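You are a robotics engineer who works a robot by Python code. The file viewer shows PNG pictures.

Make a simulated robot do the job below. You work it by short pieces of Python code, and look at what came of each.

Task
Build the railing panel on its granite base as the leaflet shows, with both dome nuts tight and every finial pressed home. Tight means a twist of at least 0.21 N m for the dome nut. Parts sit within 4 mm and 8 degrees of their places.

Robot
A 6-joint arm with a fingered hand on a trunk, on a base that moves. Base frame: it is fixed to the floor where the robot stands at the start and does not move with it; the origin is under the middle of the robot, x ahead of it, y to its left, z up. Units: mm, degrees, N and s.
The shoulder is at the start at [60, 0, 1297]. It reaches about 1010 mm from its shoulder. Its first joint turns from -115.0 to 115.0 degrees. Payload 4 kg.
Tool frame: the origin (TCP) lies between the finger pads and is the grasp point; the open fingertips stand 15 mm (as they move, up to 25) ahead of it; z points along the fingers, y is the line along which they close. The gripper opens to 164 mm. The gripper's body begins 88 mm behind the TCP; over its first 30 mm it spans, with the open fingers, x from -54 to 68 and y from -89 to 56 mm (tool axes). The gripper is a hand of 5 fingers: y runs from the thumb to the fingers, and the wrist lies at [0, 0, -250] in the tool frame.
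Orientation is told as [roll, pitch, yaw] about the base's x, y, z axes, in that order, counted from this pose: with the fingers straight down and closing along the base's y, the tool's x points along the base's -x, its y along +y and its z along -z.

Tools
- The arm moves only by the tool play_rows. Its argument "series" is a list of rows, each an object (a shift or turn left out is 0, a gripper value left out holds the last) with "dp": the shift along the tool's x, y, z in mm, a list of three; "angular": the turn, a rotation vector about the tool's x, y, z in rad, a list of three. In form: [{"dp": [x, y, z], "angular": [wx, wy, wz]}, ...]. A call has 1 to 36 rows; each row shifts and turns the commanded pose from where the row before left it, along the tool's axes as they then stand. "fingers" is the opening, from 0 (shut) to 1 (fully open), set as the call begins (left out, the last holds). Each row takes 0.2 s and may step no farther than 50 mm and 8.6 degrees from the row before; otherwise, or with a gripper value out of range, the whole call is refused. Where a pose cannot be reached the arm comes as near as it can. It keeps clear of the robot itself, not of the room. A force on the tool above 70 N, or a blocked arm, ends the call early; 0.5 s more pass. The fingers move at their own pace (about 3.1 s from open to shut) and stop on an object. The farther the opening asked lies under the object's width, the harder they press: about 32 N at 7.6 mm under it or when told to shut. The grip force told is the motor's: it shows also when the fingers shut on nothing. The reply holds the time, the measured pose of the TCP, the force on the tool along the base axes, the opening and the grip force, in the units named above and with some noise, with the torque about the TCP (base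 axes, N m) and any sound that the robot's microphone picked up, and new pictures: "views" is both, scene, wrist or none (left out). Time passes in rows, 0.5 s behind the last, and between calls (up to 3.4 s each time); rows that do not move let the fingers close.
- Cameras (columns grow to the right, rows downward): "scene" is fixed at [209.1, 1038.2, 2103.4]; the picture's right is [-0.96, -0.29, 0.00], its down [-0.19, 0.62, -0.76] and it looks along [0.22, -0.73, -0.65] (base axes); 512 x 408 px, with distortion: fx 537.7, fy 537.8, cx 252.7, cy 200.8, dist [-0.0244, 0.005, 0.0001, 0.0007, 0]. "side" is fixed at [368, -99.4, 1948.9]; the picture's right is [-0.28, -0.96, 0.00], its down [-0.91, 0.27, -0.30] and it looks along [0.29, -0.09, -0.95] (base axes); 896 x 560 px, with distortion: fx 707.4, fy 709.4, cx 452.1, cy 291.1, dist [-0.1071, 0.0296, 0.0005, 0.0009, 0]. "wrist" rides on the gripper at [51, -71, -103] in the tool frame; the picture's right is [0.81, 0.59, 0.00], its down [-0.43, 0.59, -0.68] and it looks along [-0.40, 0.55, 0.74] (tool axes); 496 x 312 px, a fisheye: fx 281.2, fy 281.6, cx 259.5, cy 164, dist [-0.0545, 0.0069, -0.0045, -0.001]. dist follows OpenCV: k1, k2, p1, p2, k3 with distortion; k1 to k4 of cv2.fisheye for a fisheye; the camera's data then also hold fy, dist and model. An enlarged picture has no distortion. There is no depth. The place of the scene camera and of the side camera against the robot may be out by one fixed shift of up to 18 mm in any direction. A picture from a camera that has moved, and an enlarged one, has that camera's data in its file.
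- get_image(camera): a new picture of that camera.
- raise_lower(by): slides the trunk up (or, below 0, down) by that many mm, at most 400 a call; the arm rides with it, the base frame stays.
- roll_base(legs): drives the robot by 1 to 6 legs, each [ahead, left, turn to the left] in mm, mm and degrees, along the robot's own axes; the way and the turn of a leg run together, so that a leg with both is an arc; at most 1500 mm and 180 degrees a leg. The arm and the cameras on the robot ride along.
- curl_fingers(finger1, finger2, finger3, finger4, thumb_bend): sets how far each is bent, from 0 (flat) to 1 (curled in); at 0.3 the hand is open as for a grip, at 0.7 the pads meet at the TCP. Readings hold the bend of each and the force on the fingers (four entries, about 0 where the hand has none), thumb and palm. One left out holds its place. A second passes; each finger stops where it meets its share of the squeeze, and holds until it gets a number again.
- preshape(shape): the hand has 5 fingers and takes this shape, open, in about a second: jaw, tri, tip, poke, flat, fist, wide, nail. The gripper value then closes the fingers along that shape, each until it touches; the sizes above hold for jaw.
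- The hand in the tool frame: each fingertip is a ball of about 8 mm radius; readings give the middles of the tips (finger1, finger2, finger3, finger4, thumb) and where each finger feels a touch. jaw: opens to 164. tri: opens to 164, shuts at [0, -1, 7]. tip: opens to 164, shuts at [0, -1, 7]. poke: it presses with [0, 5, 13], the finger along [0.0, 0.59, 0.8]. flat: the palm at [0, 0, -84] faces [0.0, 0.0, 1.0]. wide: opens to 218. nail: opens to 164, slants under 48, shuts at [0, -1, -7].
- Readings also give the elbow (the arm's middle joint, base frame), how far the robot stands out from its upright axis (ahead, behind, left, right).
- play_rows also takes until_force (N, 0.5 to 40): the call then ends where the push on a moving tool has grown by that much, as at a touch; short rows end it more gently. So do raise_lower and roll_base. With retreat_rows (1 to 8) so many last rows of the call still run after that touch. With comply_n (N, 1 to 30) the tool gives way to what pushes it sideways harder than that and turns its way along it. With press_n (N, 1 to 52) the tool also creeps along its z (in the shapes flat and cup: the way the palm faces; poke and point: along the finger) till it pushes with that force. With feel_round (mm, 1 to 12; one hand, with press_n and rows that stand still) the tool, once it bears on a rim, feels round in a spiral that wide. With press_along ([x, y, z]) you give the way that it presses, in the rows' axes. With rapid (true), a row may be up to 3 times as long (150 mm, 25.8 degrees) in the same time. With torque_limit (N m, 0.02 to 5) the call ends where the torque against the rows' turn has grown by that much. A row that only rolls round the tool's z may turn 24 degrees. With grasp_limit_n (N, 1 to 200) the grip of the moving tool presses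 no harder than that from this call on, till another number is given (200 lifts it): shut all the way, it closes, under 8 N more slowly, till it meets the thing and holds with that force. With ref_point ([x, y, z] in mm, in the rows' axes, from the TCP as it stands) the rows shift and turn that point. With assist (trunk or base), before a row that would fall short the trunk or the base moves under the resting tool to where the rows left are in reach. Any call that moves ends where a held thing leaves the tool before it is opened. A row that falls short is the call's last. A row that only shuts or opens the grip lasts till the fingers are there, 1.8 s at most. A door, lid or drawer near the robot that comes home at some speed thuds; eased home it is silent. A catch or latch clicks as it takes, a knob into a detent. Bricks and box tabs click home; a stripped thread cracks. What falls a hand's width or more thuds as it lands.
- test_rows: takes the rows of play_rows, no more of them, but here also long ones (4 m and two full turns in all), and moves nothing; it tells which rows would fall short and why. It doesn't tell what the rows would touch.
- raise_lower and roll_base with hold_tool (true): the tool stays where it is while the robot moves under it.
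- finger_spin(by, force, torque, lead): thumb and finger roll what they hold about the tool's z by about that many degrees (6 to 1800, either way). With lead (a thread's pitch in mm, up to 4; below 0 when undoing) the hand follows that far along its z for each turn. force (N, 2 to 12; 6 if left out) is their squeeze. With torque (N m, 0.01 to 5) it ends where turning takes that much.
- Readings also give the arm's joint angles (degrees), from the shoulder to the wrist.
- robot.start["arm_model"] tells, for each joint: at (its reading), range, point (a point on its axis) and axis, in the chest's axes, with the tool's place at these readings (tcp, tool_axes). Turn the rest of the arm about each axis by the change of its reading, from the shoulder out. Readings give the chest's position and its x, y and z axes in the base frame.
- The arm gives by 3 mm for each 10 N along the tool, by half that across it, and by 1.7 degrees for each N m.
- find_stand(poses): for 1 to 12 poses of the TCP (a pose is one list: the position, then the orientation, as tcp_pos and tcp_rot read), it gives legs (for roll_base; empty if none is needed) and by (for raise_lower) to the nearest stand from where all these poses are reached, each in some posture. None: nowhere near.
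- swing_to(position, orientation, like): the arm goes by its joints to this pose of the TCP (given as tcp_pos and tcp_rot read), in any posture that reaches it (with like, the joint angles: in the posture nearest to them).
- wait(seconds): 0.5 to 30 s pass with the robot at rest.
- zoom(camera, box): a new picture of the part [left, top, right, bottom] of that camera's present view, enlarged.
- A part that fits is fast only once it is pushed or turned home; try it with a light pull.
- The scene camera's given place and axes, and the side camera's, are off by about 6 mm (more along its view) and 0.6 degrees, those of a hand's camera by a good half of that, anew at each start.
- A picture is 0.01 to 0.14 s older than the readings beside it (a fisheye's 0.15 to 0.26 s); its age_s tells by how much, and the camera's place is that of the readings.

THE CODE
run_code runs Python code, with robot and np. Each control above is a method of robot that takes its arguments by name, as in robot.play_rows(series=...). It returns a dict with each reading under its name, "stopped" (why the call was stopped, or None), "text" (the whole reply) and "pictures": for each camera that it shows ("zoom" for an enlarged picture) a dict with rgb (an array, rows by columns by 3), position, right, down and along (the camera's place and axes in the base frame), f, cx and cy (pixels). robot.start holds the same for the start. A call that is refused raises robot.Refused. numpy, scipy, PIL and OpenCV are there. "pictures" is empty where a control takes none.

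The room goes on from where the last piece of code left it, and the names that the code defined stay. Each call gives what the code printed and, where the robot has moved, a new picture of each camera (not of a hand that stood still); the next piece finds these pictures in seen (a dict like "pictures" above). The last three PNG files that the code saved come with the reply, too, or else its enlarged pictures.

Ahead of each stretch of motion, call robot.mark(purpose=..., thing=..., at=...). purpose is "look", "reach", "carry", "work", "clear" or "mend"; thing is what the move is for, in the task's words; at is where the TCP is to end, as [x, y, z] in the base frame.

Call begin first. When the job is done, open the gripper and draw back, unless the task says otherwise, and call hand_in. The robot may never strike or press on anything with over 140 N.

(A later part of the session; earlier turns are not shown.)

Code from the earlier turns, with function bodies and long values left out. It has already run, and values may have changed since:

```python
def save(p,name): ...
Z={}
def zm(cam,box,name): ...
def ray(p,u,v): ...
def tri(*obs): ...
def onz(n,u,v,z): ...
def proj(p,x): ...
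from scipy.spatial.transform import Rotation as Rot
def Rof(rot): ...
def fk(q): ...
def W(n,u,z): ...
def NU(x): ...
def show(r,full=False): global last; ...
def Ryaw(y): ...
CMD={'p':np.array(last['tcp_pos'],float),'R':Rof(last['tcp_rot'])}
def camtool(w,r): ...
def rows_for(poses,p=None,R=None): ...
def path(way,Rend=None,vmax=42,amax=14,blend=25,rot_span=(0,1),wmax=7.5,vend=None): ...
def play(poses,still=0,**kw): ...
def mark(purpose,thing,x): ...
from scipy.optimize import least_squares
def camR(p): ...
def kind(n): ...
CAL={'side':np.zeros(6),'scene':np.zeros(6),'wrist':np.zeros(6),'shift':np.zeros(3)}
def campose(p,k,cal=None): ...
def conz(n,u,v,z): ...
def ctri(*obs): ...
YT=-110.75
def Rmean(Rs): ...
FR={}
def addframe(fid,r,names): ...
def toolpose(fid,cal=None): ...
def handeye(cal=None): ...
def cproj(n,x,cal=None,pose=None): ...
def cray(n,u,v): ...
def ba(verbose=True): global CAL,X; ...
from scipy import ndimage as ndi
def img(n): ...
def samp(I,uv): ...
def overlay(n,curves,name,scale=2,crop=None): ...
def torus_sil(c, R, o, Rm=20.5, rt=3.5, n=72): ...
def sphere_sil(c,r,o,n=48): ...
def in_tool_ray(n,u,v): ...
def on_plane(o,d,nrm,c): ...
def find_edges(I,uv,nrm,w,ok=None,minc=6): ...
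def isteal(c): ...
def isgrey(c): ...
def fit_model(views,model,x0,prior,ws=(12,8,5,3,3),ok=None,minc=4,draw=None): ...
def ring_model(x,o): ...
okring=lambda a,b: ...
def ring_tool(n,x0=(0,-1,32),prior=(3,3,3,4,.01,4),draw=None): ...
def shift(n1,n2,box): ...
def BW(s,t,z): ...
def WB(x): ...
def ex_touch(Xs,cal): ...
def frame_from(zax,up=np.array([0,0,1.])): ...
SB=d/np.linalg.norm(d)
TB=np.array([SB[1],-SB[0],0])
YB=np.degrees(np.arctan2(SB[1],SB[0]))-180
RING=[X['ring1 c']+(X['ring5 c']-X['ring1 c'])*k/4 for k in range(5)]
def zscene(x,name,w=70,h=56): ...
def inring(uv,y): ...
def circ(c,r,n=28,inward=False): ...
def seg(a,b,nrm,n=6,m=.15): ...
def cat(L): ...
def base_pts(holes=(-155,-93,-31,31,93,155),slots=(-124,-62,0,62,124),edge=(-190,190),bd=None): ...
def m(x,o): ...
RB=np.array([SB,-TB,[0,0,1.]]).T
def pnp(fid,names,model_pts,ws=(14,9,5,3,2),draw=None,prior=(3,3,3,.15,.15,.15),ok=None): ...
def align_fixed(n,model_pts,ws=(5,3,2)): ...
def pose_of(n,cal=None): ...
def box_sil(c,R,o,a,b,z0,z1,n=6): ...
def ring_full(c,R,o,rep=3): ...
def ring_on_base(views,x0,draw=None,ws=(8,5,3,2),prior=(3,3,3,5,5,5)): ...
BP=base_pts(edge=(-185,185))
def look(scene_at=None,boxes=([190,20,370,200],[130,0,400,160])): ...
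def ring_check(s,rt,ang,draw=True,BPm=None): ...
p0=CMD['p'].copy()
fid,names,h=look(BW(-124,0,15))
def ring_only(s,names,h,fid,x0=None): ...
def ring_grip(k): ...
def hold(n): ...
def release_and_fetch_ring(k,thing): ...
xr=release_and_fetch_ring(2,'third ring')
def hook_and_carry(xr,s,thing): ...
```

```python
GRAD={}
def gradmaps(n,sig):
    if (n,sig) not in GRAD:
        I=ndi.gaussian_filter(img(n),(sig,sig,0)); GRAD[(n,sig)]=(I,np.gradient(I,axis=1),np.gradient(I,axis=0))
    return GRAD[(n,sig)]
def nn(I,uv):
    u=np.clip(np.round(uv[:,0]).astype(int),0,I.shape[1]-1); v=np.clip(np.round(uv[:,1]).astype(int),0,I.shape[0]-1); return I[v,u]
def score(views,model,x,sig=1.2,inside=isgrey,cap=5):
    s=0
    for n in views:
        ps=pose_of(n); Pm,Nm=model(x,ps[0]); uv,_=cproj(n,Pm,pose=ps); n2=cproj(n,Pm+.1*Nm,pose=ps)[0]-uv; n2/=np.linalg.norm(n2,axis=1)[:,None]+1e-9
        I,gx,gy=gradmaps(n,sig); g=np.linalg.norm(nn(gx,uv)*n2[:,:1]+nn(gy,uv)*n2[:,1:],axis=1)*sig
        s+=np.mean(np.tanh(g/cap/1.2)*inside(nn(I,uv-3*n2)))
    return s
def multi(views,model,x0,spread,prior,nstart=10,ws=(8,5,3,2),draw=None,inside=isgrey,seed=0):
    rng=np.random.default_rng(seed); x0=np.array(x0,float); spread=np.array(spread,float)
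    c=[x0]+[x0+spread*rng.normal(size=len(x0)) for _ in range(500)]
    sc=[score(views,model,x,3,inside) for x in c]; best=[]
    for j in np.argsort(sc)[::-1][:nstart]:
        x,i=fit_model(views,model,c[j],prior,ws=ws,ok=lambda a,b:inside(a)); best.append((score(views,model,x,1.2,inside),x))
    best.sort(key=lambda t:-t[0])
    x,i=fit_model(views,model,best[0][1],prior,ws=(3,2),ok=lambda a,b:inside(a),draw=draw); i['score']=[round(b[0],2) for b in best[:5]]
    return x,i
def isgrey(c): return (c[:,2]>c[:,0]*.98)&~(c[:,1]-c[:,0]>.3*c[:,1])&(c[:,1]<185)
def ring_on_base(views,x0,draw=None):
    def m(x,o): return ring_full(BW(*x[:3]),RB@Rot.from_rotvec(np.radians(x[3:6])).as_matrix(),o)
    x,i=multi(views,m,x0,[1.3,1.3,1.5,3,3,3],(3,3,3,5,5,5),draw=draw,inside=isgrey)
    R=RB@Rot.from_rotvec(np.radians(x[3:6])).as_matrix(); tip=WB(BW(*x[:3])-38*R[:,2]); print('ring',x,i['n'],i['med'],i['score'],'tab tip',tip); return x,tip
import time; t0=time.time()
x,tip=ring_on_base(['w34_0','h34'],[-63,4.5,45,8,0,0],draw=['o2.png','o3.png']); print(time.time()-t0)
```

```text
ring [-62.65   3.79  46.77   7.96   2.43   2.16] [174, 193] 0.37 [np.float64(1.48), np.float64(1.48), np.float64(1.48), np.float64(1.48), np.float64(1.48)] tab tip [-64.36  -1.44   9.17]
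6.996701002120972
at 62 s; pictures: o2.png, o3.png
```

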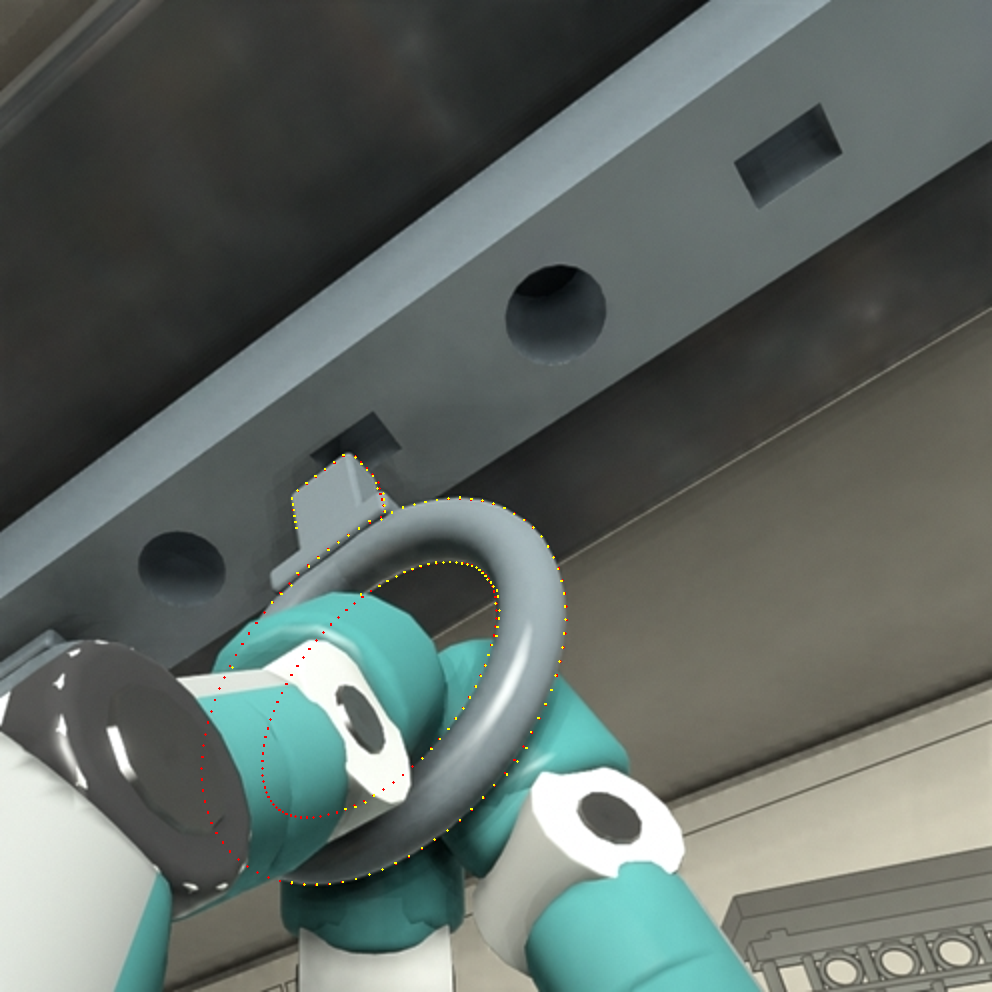

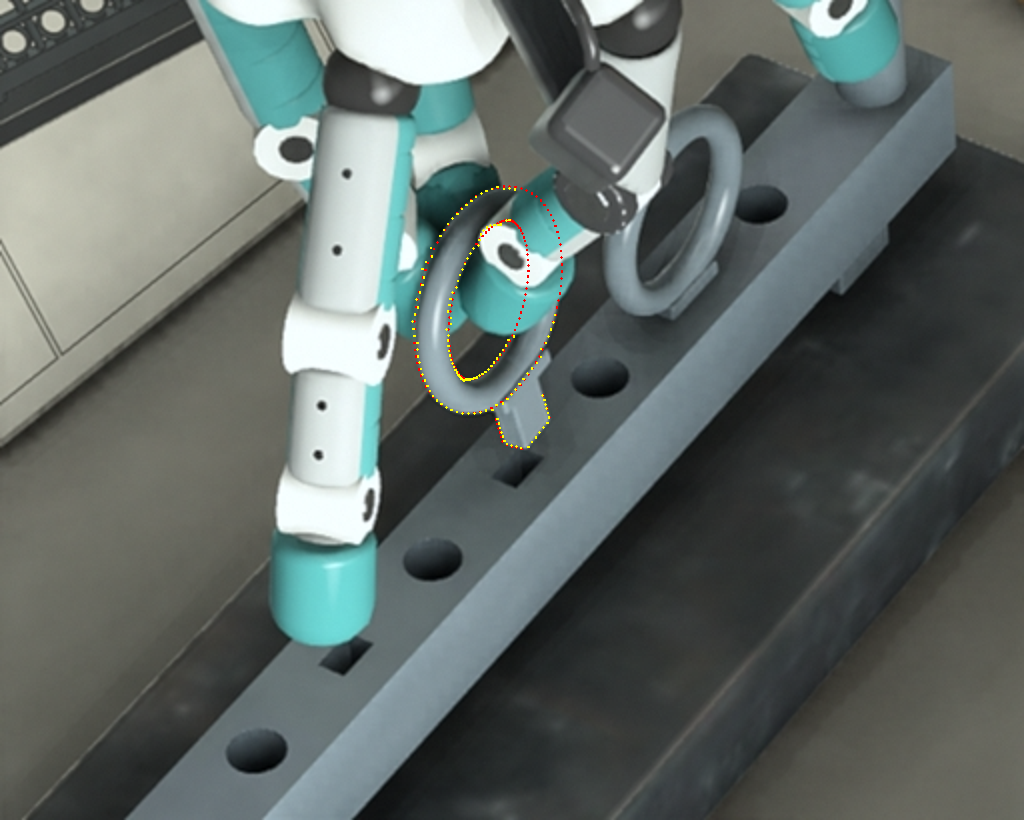

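```python
def ring_enter(x,tip,s,thing,depth=3.0,aim=(0,-.2)):
    Rz=Rot.from_rotvec([0,0,-np.radians(x[5])]).as_matrix()
    p,R=toolpose(list(FR)[-1]); tw=BW(*tip); 
    dlt=BW(s+aim[0],aim[1],tip[2])-(p+Rz@(tw-p))
    p0=CMD['p'].copy(); R1_=Rz@CMD['R']; h=tip[2]; mark('work',thing,p0+dlt-[0,0,h+14])
    Rm=Rot.from_rotvec([0,0,-np.radians(x[5])/2]).as_matrix()@CMD['R']
    ps=[(p0+dlt*.55-[0,0,.2*h],Rm),(p0+dlt-[0,0,.45*h],R1_),(p0+dlt-[0,0,.7*h],R1_),(p0+dlt-[0,0,.88*h],R1_),(p0+dlt-[0,0,h+.4],R1_),(p0+dlt-[0,0,h+depth*.55],R1_),(p0+dlt-[0,0,h+depth],R1_)]
    r=play(ps,still=1)
    rt=R.T@(BW(*x[:3])-p)
    return ring_check(s,rt,[x[3],x[4],0])
x,tip=ring_enter(x,tip,-62,'third ring')
```

```text
t 63.3 stop None | nuz [685.69 221.84 963.5 ] rot [0.0, 0.1, -104.8] F [ 0.02 -0.63 -0.5 ] M [0.01, -0.03, 0.04] w 0.0 grip 5.1 [0.0, 0.0, 0.0, 0.0, 0.0, 0.0]
    ["joints allow a turn about the tool's z of: [130.0, -200.0]"]
    cmd [683.71 221.85 965.84] meas-cmd [ 1.99 -0.01 -2.34]
f35 pnp d [-0.31  0.72  3.07] [-0.15 -0.31  0.02] [113, 175] 0.16 [0.13 0.14 0.12]
h35 shift [0.35 0.01] [192] 0.2
tool in B [-58.76   6.75  50.54] cmd [-59.41   5.33  48.83]
ring [-59.69   4.3   35.49   5.61   3.53  -1.87] [152, 160] 0.55 [np.float64(1.28), np.float64(1.28), np.float64(1.28), np.float64(1.28), np.float64(1.28)] tab tip [-61.96   0.55  -2.26]
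ring in tool [-1.   -2.5  15.04]
at 63 s; pictures: scene, wrist, side, h35.png, o2.png, o3.png
```

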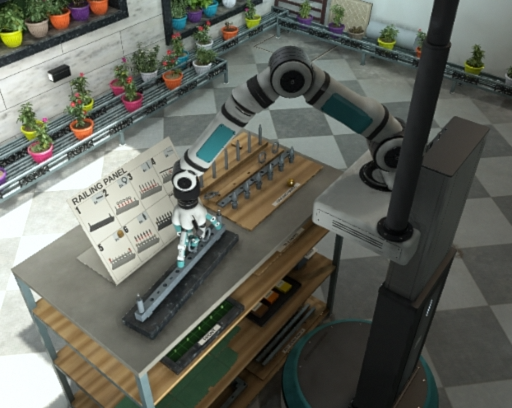

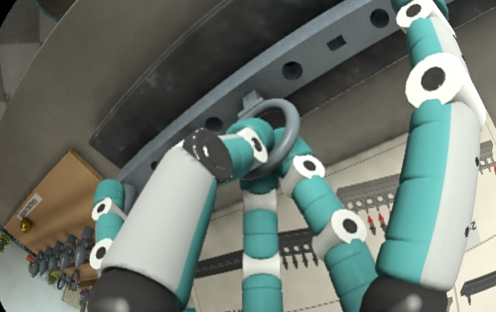

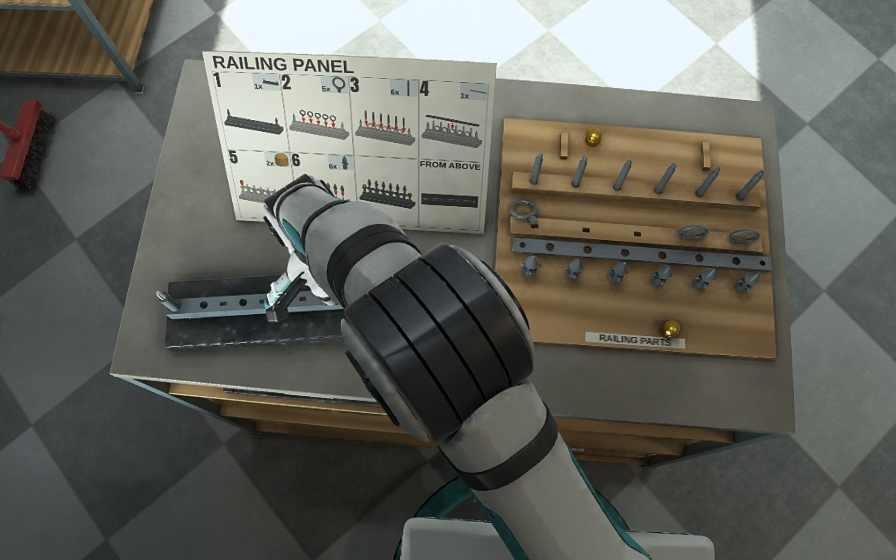

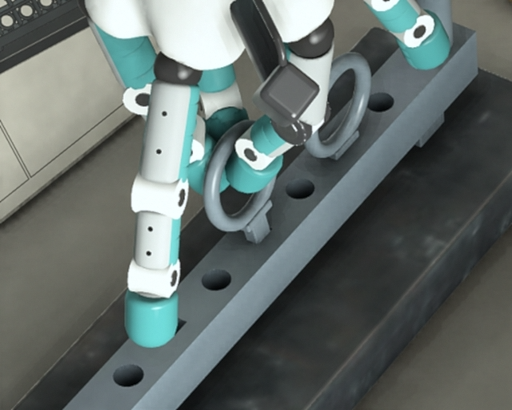

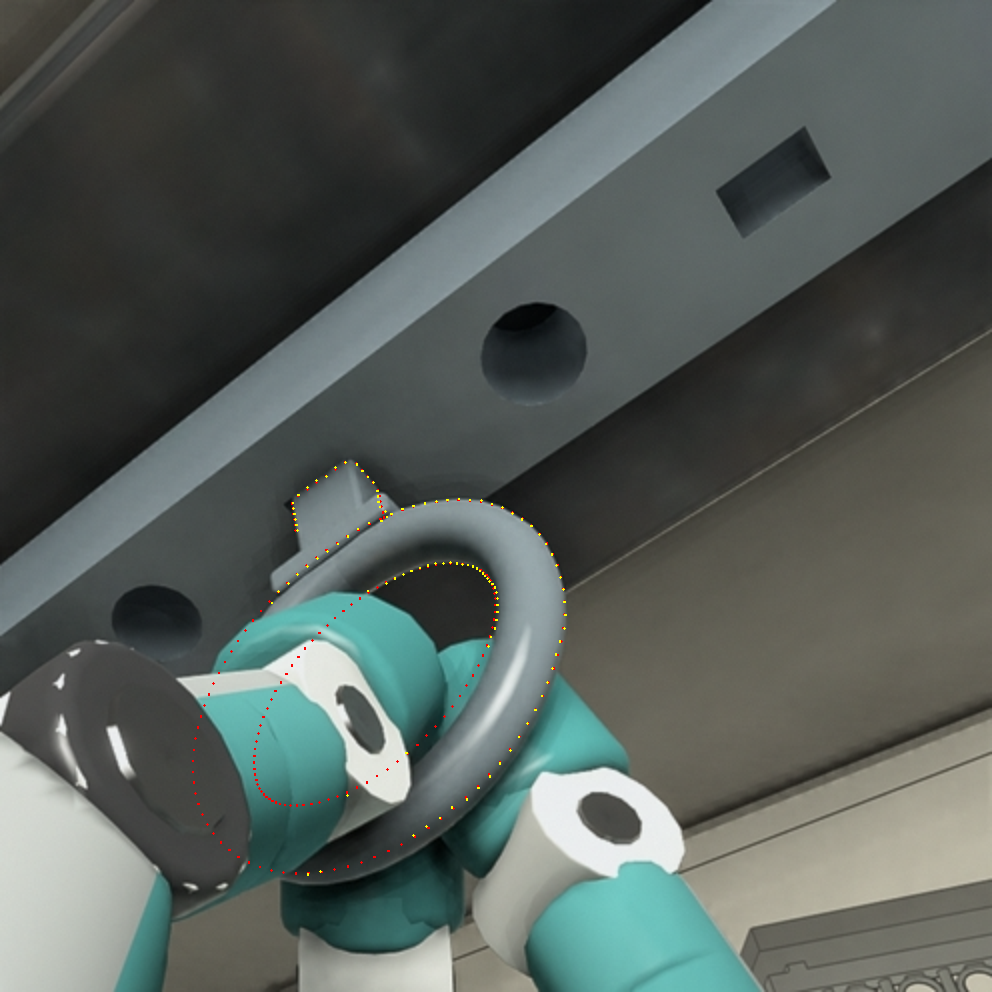

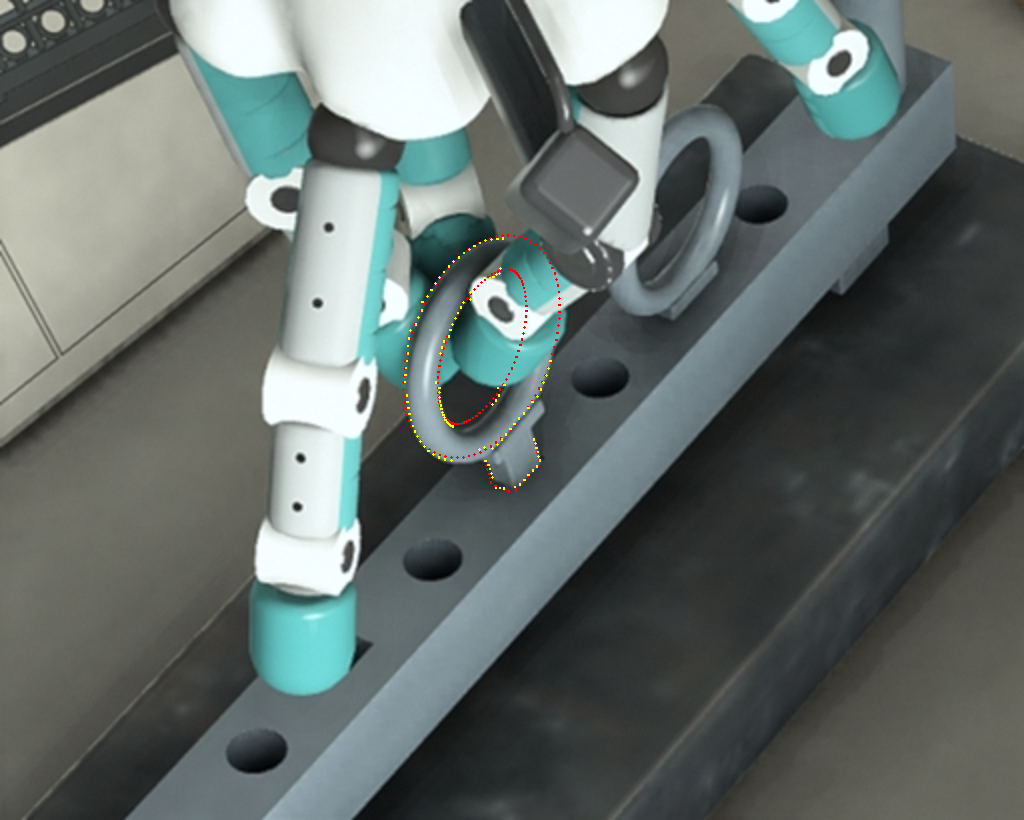

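```python
def ring_seat(s,ang,drop):
    p0=CMD['p'].copy(); sh=-np.sin(np.radians(ang[1]))*55*SB-np.sin(np.radians(ang[0]))*50*TB
    r=play(path([p0+.12*sh+[0,0,-1.5],p0+.65*sh+[0,0,-4.5],p0+sh+[0,0,-drop]],amax=2.2,vmax=3.5,vend=2,blend=2),still=1)
    fid,names,h=look(BW(s,0,15)); return ring_only(s,names,h,fid)
x=ring_seat(-62,(8,2.4),13.5)
```

```text
t 65.2 stop None | nuz [679.6  218.16 950.  ] rot [0.0, 0.1, -104.8] F [-0.08  0.5   0.5 ] M [0.02, 0.03, -0.01] w 0.0 grip 4.7 [0.0, 0.0, 0.0, 0.1, 0.0, 0.0]
    ["joints allow a turn about the tool's z of: [130.0, -200.0]"]
    cmd [677.12 218.63 952.34] meas-cmd [ 2.48 -0.47 -2.34]
f36 pnp d [-2.31  0.75  3.21] [-1.88 -0.29 -0.73] [86, 116] 0.28 [0.13 0.13 0.18]
h36 shift [ 0.37 -0.  ] [162] 0.26
tool in B [-61.38  -2.58  36.65] cmd [-61.71  -1.63  35.33]
ring [-61.78  -0.3   24.9   -0.65   0.    -1.46] [106, 125] 0.4
at 65 s; pictures: scene, wrist, side, h36.png, o2.png, o3.png
```

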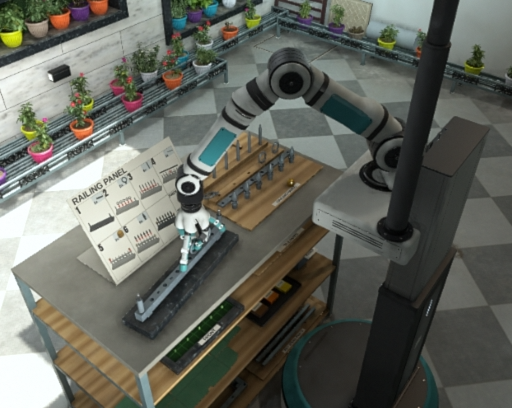

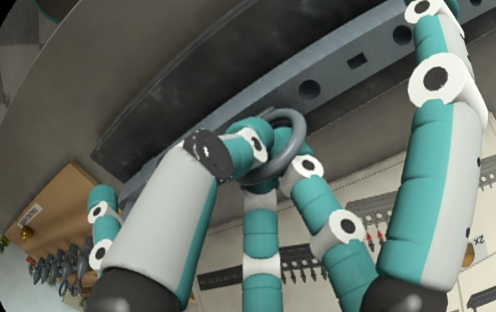

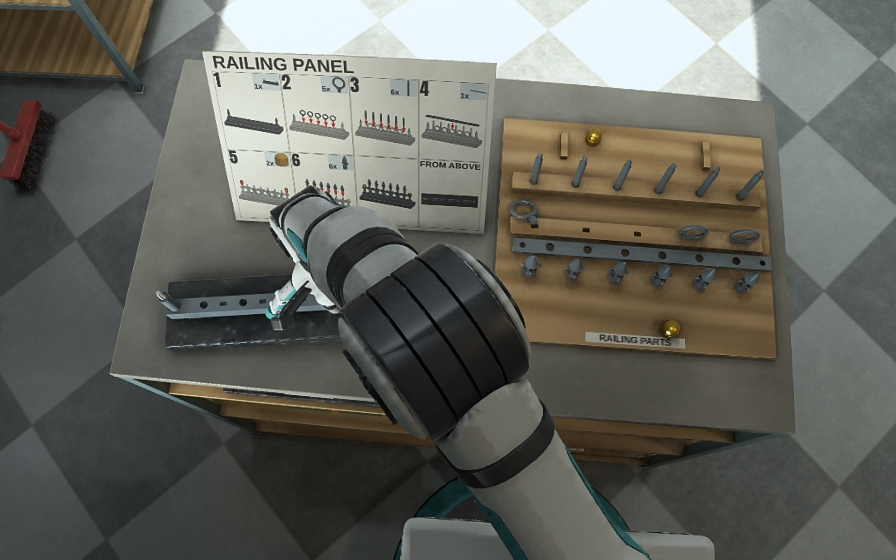

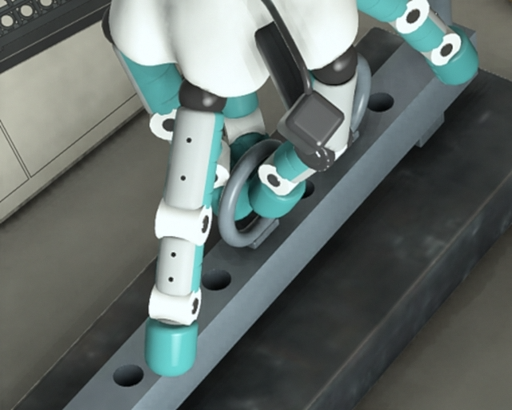

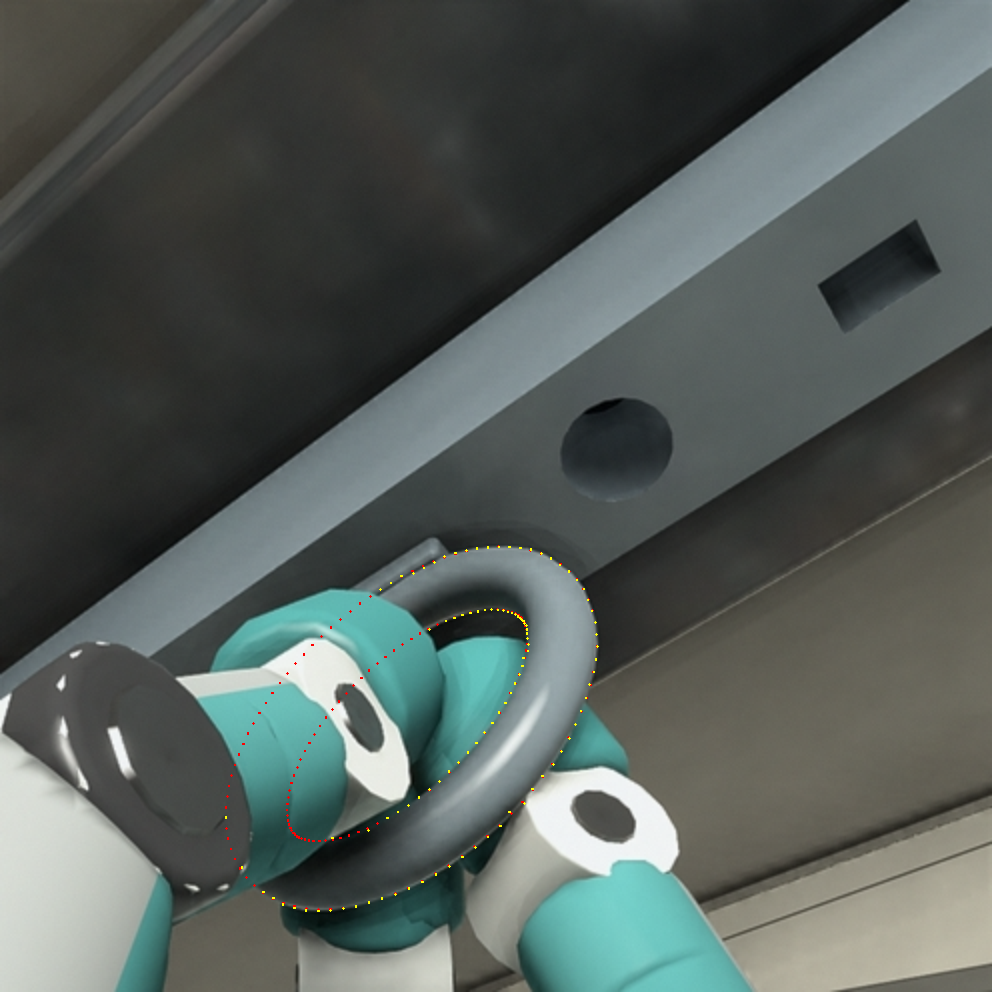

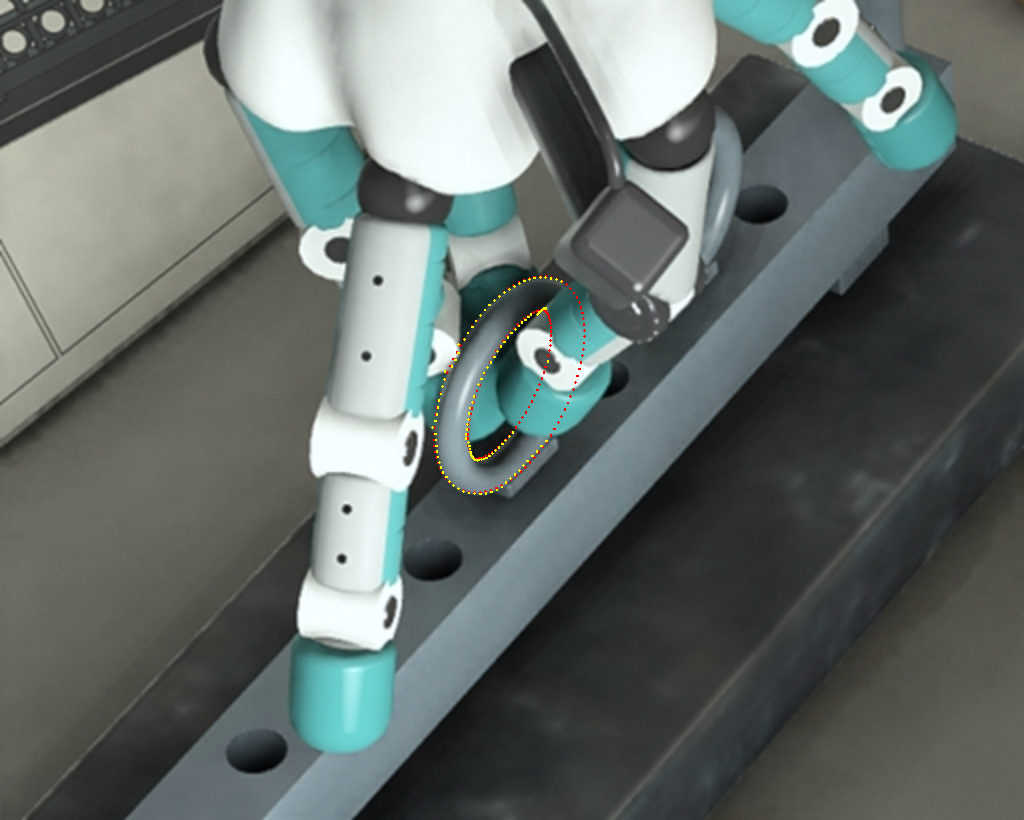

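```python
def fit_model(views,model,x0,prior,ws=(12,8,5,3,3),ok=None,minc=4,draw=None,xprior=None):
    x=np.array(x0,float); x0=x.copy() if xprior is None else np.array(xprior,float); prior=np.array(prior,float)
    def pose(v,x): return v[1](x) if isinstance(v,tuple) else pose_of(v)
    def nm(v): return v[0] if isinstance(v,tuple) else v
    IM={nm(v):img(nm(v)) for v in views}
    for w in ws:
        data=[]
        for v in views:
            ps=pose(v,x); Pm,Nm=model(x,ps[0]); uv,mm=cproj(nm(v),Pm,pose=ps); n2=cproj(nm(v),Pm+.1*Nm,pose=ps)[0]-uv; n2/=np.linalg.norm(n2,axis=1)[:,None]+1e-9
            e,g=find_edges(IM[nm(v)],uv,n2,w,ok,minc); data.append((v,e,n2,g))
        c=max(.7,w/6)
        def f(x):
            r=[(x-x0)/prior]
            for v,e,n2,g in data:
                ps=pose(v,x); uv,_=cproj(nm(v),model(x,ps[0])[0],pose=ps); q=(((uv-e)*n2).sum(1))[g]; r.append(np.sign(q)*c*np.sqrt(np.log1p((q/c)**2)))
            return np.concatenate(r)
        s=least_squares(f,x,max_nfev=25); x=s.x
    res=s.fun[len(x):]
    if draw:
        for (v,e,n2,g),d in zip(data,draw):
            ps=pose(v,x); overlay(nm(v),[cproj(nm(v),model(x,ps[0])[0],pose=ps)[0],e[g]],d,scale=1 if Z[nm(v)]['rgb'].shape[1]>600 else 2)
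    sd=np.sqrt(np.diag(np.linalg.pinv(s.jac.T@s.jac)))
    return x,dict(n=[int(d[3].sum()) for d in data],med=round(float(np.median(abs(res))),2),sd=sd)
def pnp(fid,names,model_pts,ws=(16,11,7,4,3,2),draw=None,prior=(3,3,3,.12,.12,.12),ok=None,x0=(0,0,1.5,-.15,-.32,0)):
    F=FR[fid]; hp,hR=handeye()
    def ps(x):
        p=F['p']+x[:3]; R=Rot.from_rotvec(np.radians(x[3:])).as_matrix()@F['R']; return p+R@hp,R@hR
    best=None
    for d in ([0,0,0],[1.5,0,0],[-1.5,0,0],[0,1.5,0],[0,-1.5,0]):
        x,i=fit_model([(n,ps) for n in names],lambda x,o:model_pts,np.array(x0)+np.r_[d,0,0,0],prior,ws=ws,draw=draw,ok=ok or (lambda a,b:~isteal(a)&~isteal(b)),xprior=x0)
        sc=sum(i['n'])/(i['med']+.3)
        if best is None or sc>best[0]: best=(sc,x,i)
    _,x,i=best
    CAL[fid]=x; print(fid,'pnp d',NU(x[:3]),x[3:],i['n'],i['med'],i['sd'][:3]); return toolpose(fid)
p,R=pnp('f36',['w36_0','w36_1'],BP); print(WB(p))
def ring_grip(k): return RING[k]+W(0,-1.4,14)
xr=release_and_fetch_ring(3,'fourth ring')
zm('side',[255,250,405,344],'chk')
```

```text
f36 pnp d [-1.26 -0.2   1.55] [-0.22 -0.32 -0.04] [81, 113] 0.15 [0.11 0.08 0.19]
[-62.47  -1.67  34.99]
t 66.7 stop None | nuz [679.72 219.81 951.1 ] rot [0.1, 0.1, -104.8] F [-0.23  0.34  0.  ] M [0.0, -0.02, 0.01] w 27.5 grip 0.0 [0.0, 0.1, 0.0, 0.0, 0.0, 0.0]
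    ["joints allow a turn about the tool's z of: [130.0, -200.0]"]
    cmd [678.61 218.84 953.34] meas-cmd [ 1.12  0.97 -2.24]
t 72.2 stop None | nuz [ 833.27 -331.09  911.5 ] rot [0.2, 0.2, -110.7] F [-1.17 -0.01 -0.2 ] M [-0.02, -0.03, -0.03] w 27.7 grip 0.1 [0.1, 0.0, 0.1, 0.1, 0.0, 0.0]
    ["joints allow a turn about the tool's z of: [190.0, -150.0]"]
    cmd [ 832.45 -330.62  913.02] meas-cmd [ 0.82 -0.47 -1.52]
w37_0 ring in tool [ 2.78  0.84 14.31  0.71 -0.    0.22] {'n': [111], 'med': 0.28, 'sd': array([0.14, 0.2 , 0.3 , 0.16, 0.01, 0.21])}
at 72 s; pictures: scene, wrist, side, w37_0.png, o1.png, chk.png
```

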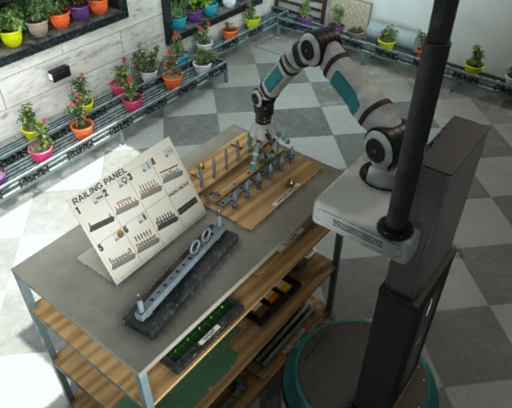

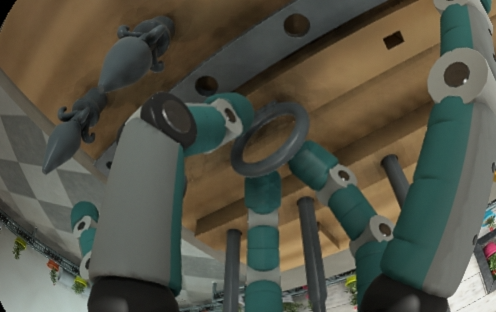

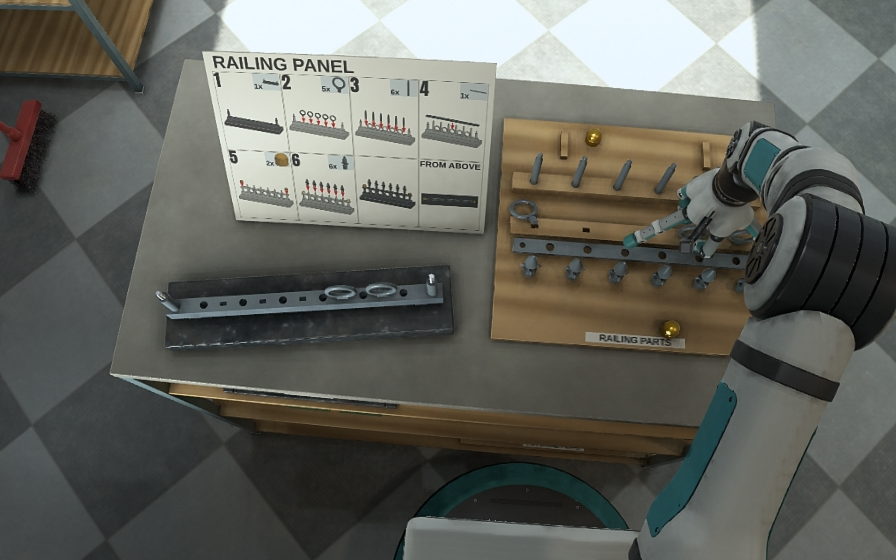

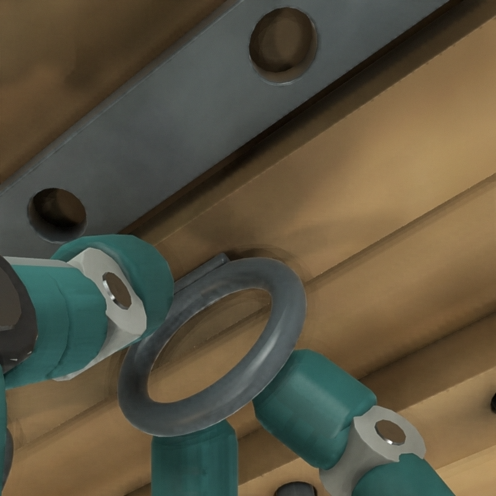

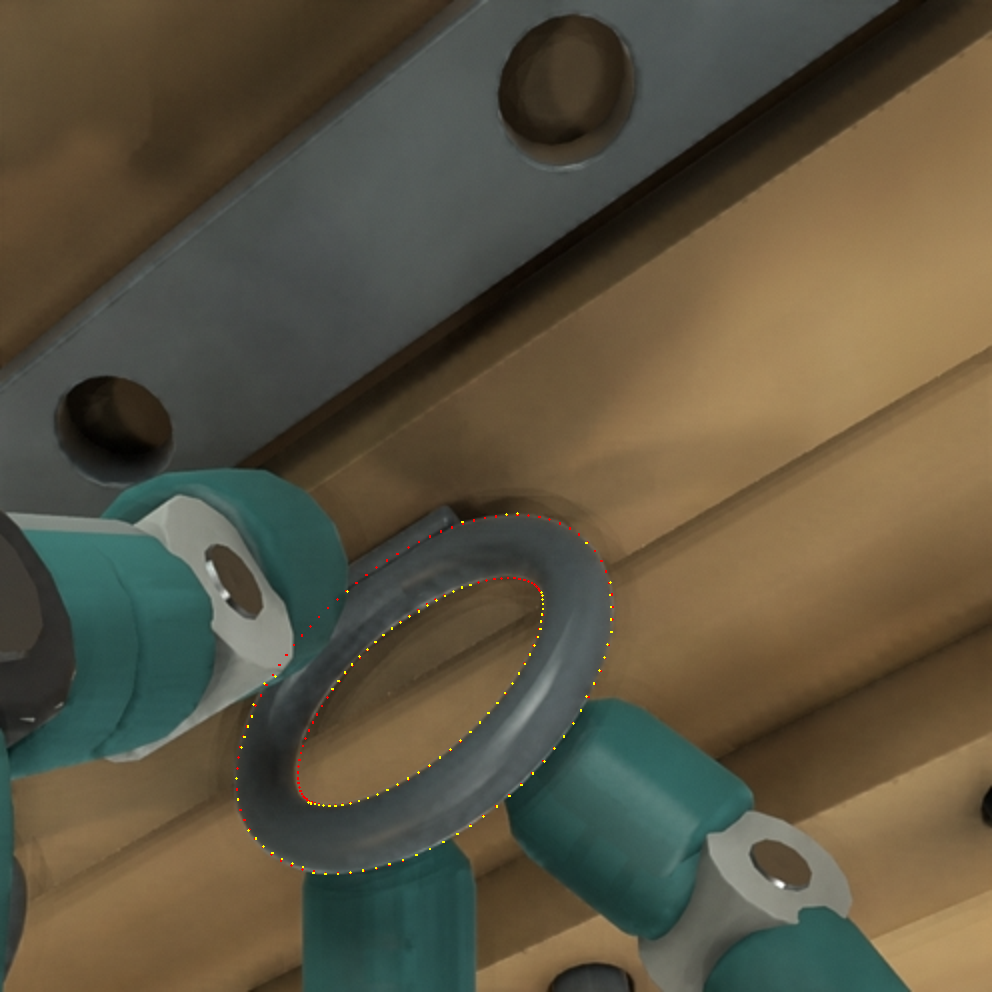

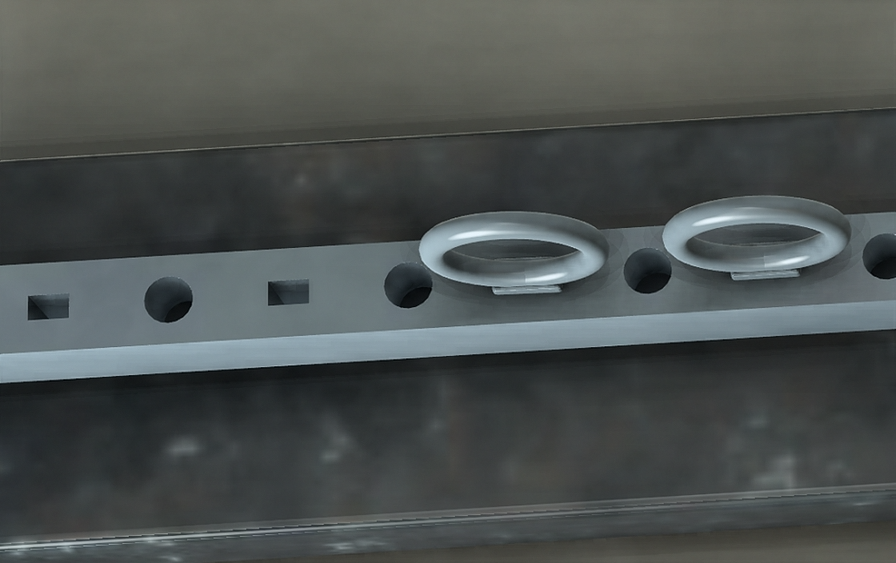

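```python
def hook_and_carry(xr,s,thing):
    g=CMD['p']+CMD['R']@np.array([xr[0]+.3,xr[1]-.2,xr[2]-14.5])
    r=play(path([g],amax=4),still=4,fingers=0.0,grasp_limit_n=5); print(r['fingertips'])
    mark('carry',thing,BW(s,-2,37))
    tgt=BW(s+1,4,61); p0=CMD['p'].copy(); R_=CMD['R'].copy()
    lift=[(p0+[0,0,z],R_) for z in (2.5,7,13,21)]
    CMD['p']=p0+[0,0,21]; ps=path([p0+[0,0,95],W(790,40,1028),tgt+[0,0,48],tgt],Ryaw(YB),vmax=38,amax=9,vend=4.5,blend=[45,60,25],rot_span=(.15,.85)); CMD['p']=p0
    r=play(lift+ps,still=1)
    return ring_check(s,[-.8,-.5,14.8],[7,1,1])
x,tip=hook_and_carry(xr,0,'fourth ring')
```

```text
t 73.9 stop None | nuz [ 834.45 -328.83  912.5 ] rot [0.2, 0.2, -110.7] F [0.3  0.33 0.6 ] M [-0.01, -0.01, 0.03] w 0.0 grip 5.6 [0.1, 0.1, 0.0, 0.0, 0.0, 0.0]
    ['mean force: [-0.06, 0.27, -0.07]', "joints allow a turn about the tool's z of: [190.0, -150.0]"]
    cmd [ 833.09 -327.54  913.22] meas-cmd [ 1.36 -1.29 -0.72]
[[112.3, -36.6, -10.6], [7.0, 6.1, 11.1], [-5.5, 5.7, 11.0], [-113.3, -36.4, -10.5], [-0.3, -6.7, 6.7]]
t 81.2 stop None | nuz [675.45 281.77 976.7 ] rot [0.4, -0.1, -103.1] F [ 1.54  0.15 -0.2 ] M [-0.03, -0.01, -0.05] w 0.0 grip 5.2 [0.0, 0.1, 0.0, 0.1, 0.0, 0.0]
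    ["joints allow a turn about the tool's z of: [130.0, -210.0]"]
    cmd [674.24 281.53 978.01] meas-cmd [ 1.21  0.24 -1.31]
f38 pnp d [ 0.06 -0.1   0.97] [-0.18 -0.33 -0.04] [136, 241] 0.19 [0.13 0.09 0.11]
h38 shift [ 0.39 -0.03] [232] 0.25
tool in B [ 1.21  4.69 60.85] cmd [ 1.  4. 61.]
ring [ 0.05  3.72 47.46  4.62  0.29 -6.14] [177, 186] 0.3 [np.float64(1.43), np.float64(1.43), np.float64(1.43), np.float64(1.42), np.float64(1.42)] tab tip [0.02 0.65 9.59]
ring in tool [-1.12 -1.14 13.38]
at 81 s; pictures: scene, wrist, side, h38.png, o2.png, o3.png
```

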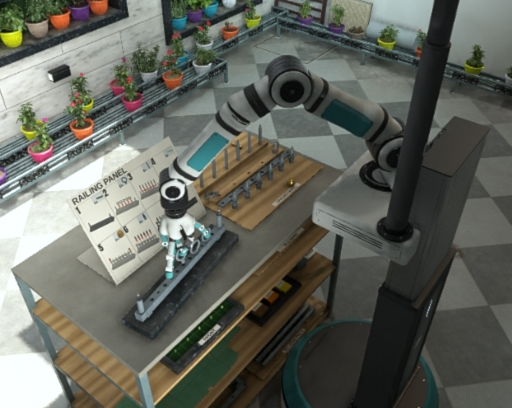

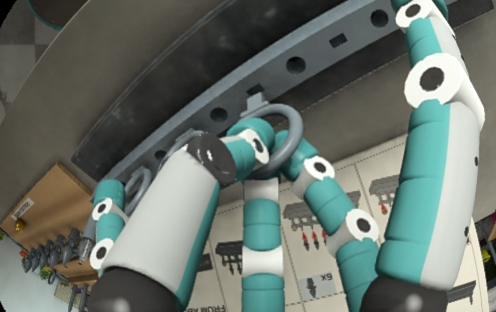

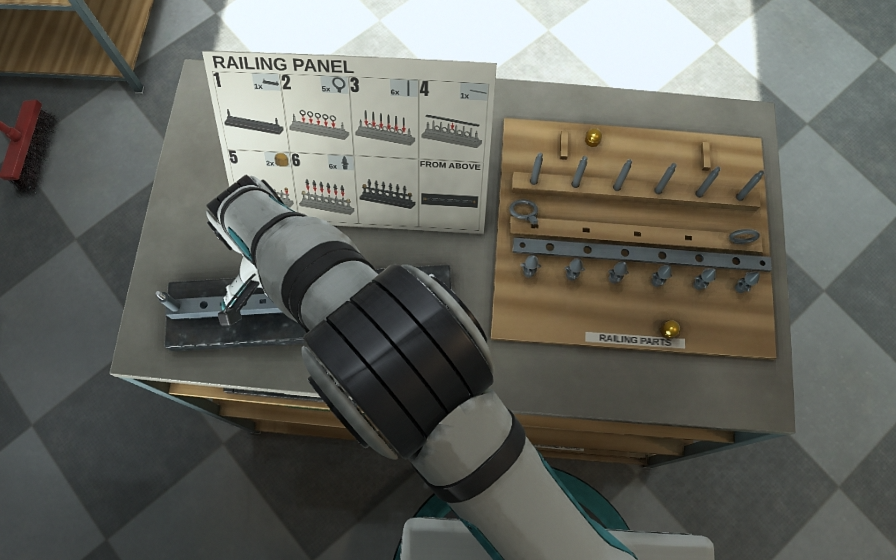

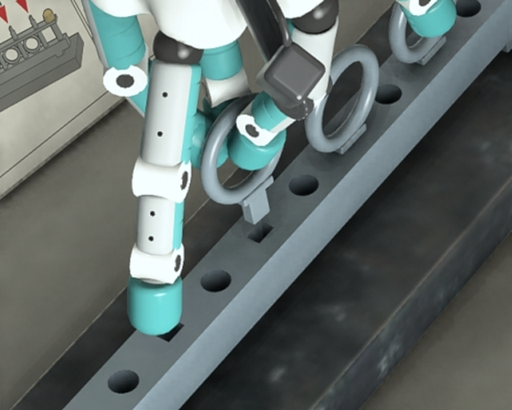

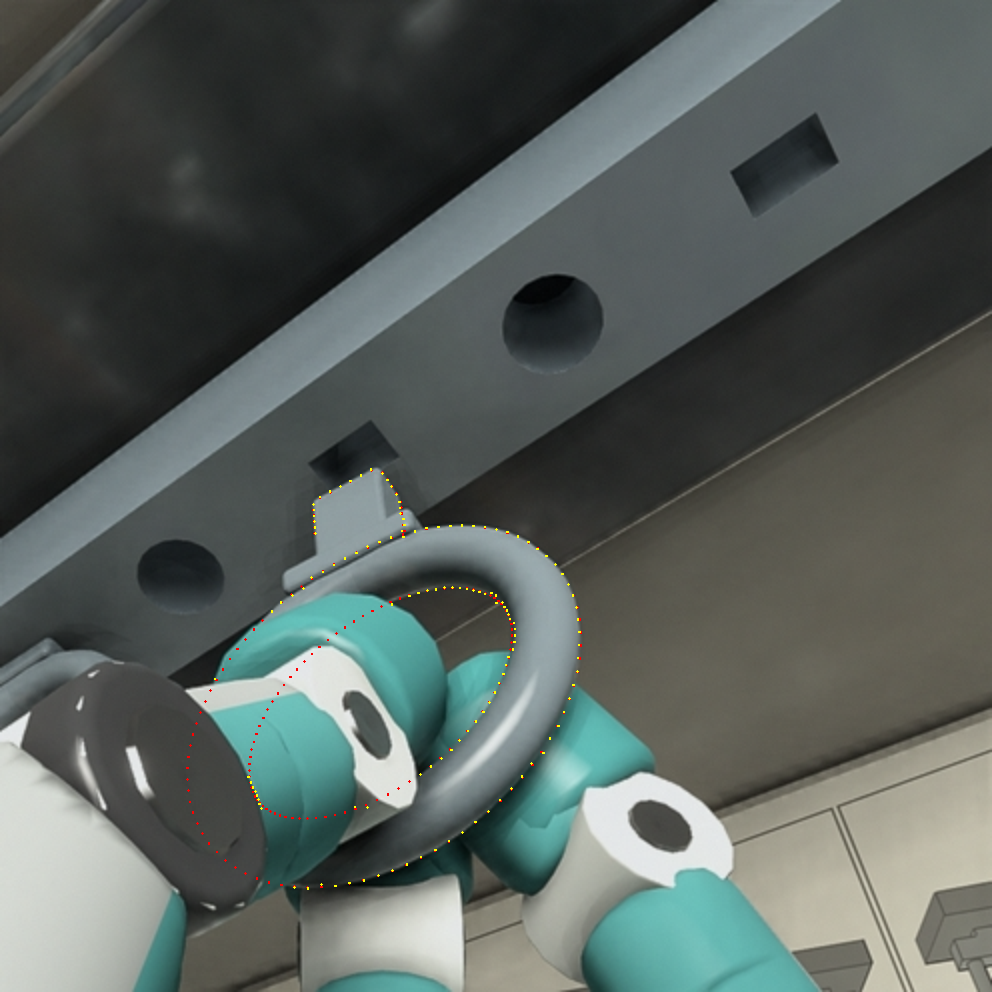

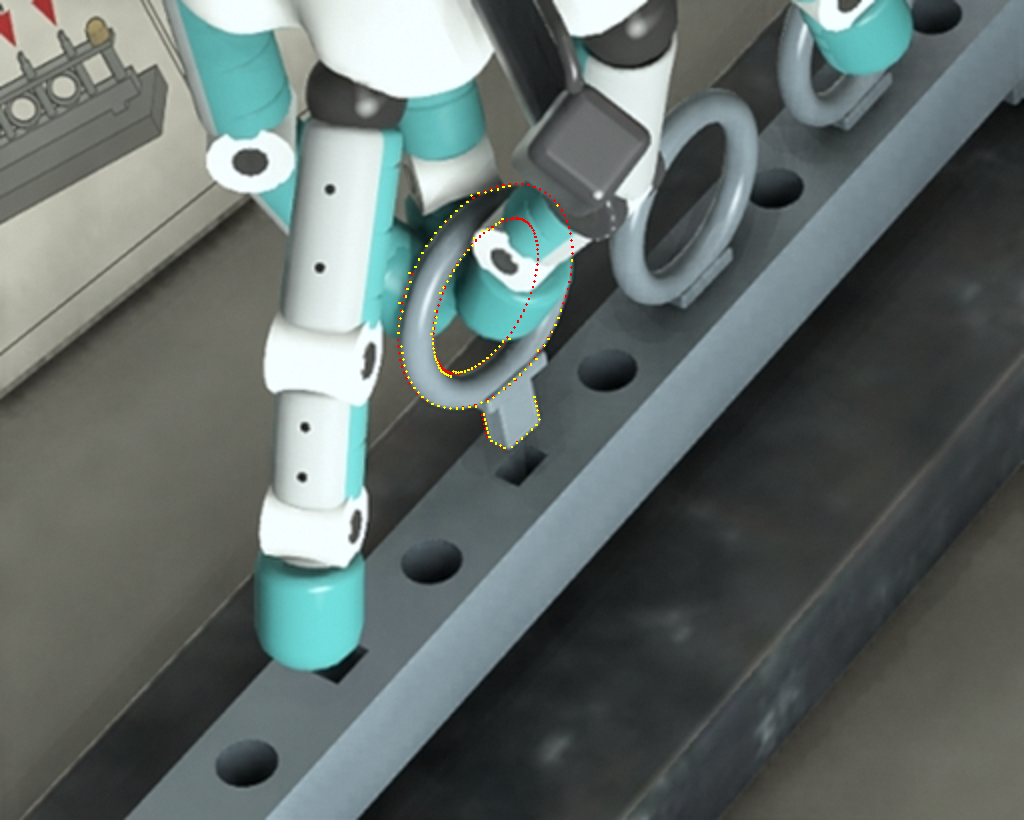

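```python
ang=x[3:5].copy()
x,tip=ring_enter(x,tip,0,'fourth ring',depth=3.5)
```

```text
t 83.0 stop None | nuz [674.33 282.2  961.8 ] rot [0.3, -0.4, -96.8] F [-0.23  0.34 -0.2 ] M [-0.04, 0.0, 0.02] w 0.0 grip 5.0 [0.1, 0.0, 0.0, 0.1, 0.0, 0.0]
    ["joints allow a turn about the tool's z of: [140.0, -200.0]"]
    cmd [673.2  281.8  964.92] meas-cmd [ 1.13  0.4  -3.12]
f39 pnp d [0.49 0.39 2.19] [-0.12 -0.36 -0.05] [114, 219] 0.2 [0.11 0.08 0.1 ]
h39 shift [ 0.38 -0.02] [207] 0.28
tool in B [ 2.64  4.32 47.6 ] cmd [ 1.4   3.   47.91]
ring [ 2.47  2.09 36.35  2.69  3.96  1.98] [149, 161] 0.6 [np.float64(1.25), np.float64(1.24), np.float64(1.24), np.float64(1.23), np.float64(1.23)] tab tip [-0.18  0.36 -1.52]
ring in tool [ 0.15 -2.35 11.23]
at 83 s; pictures: scene, wrist, side, h39.png, o2.png, o3.png
```

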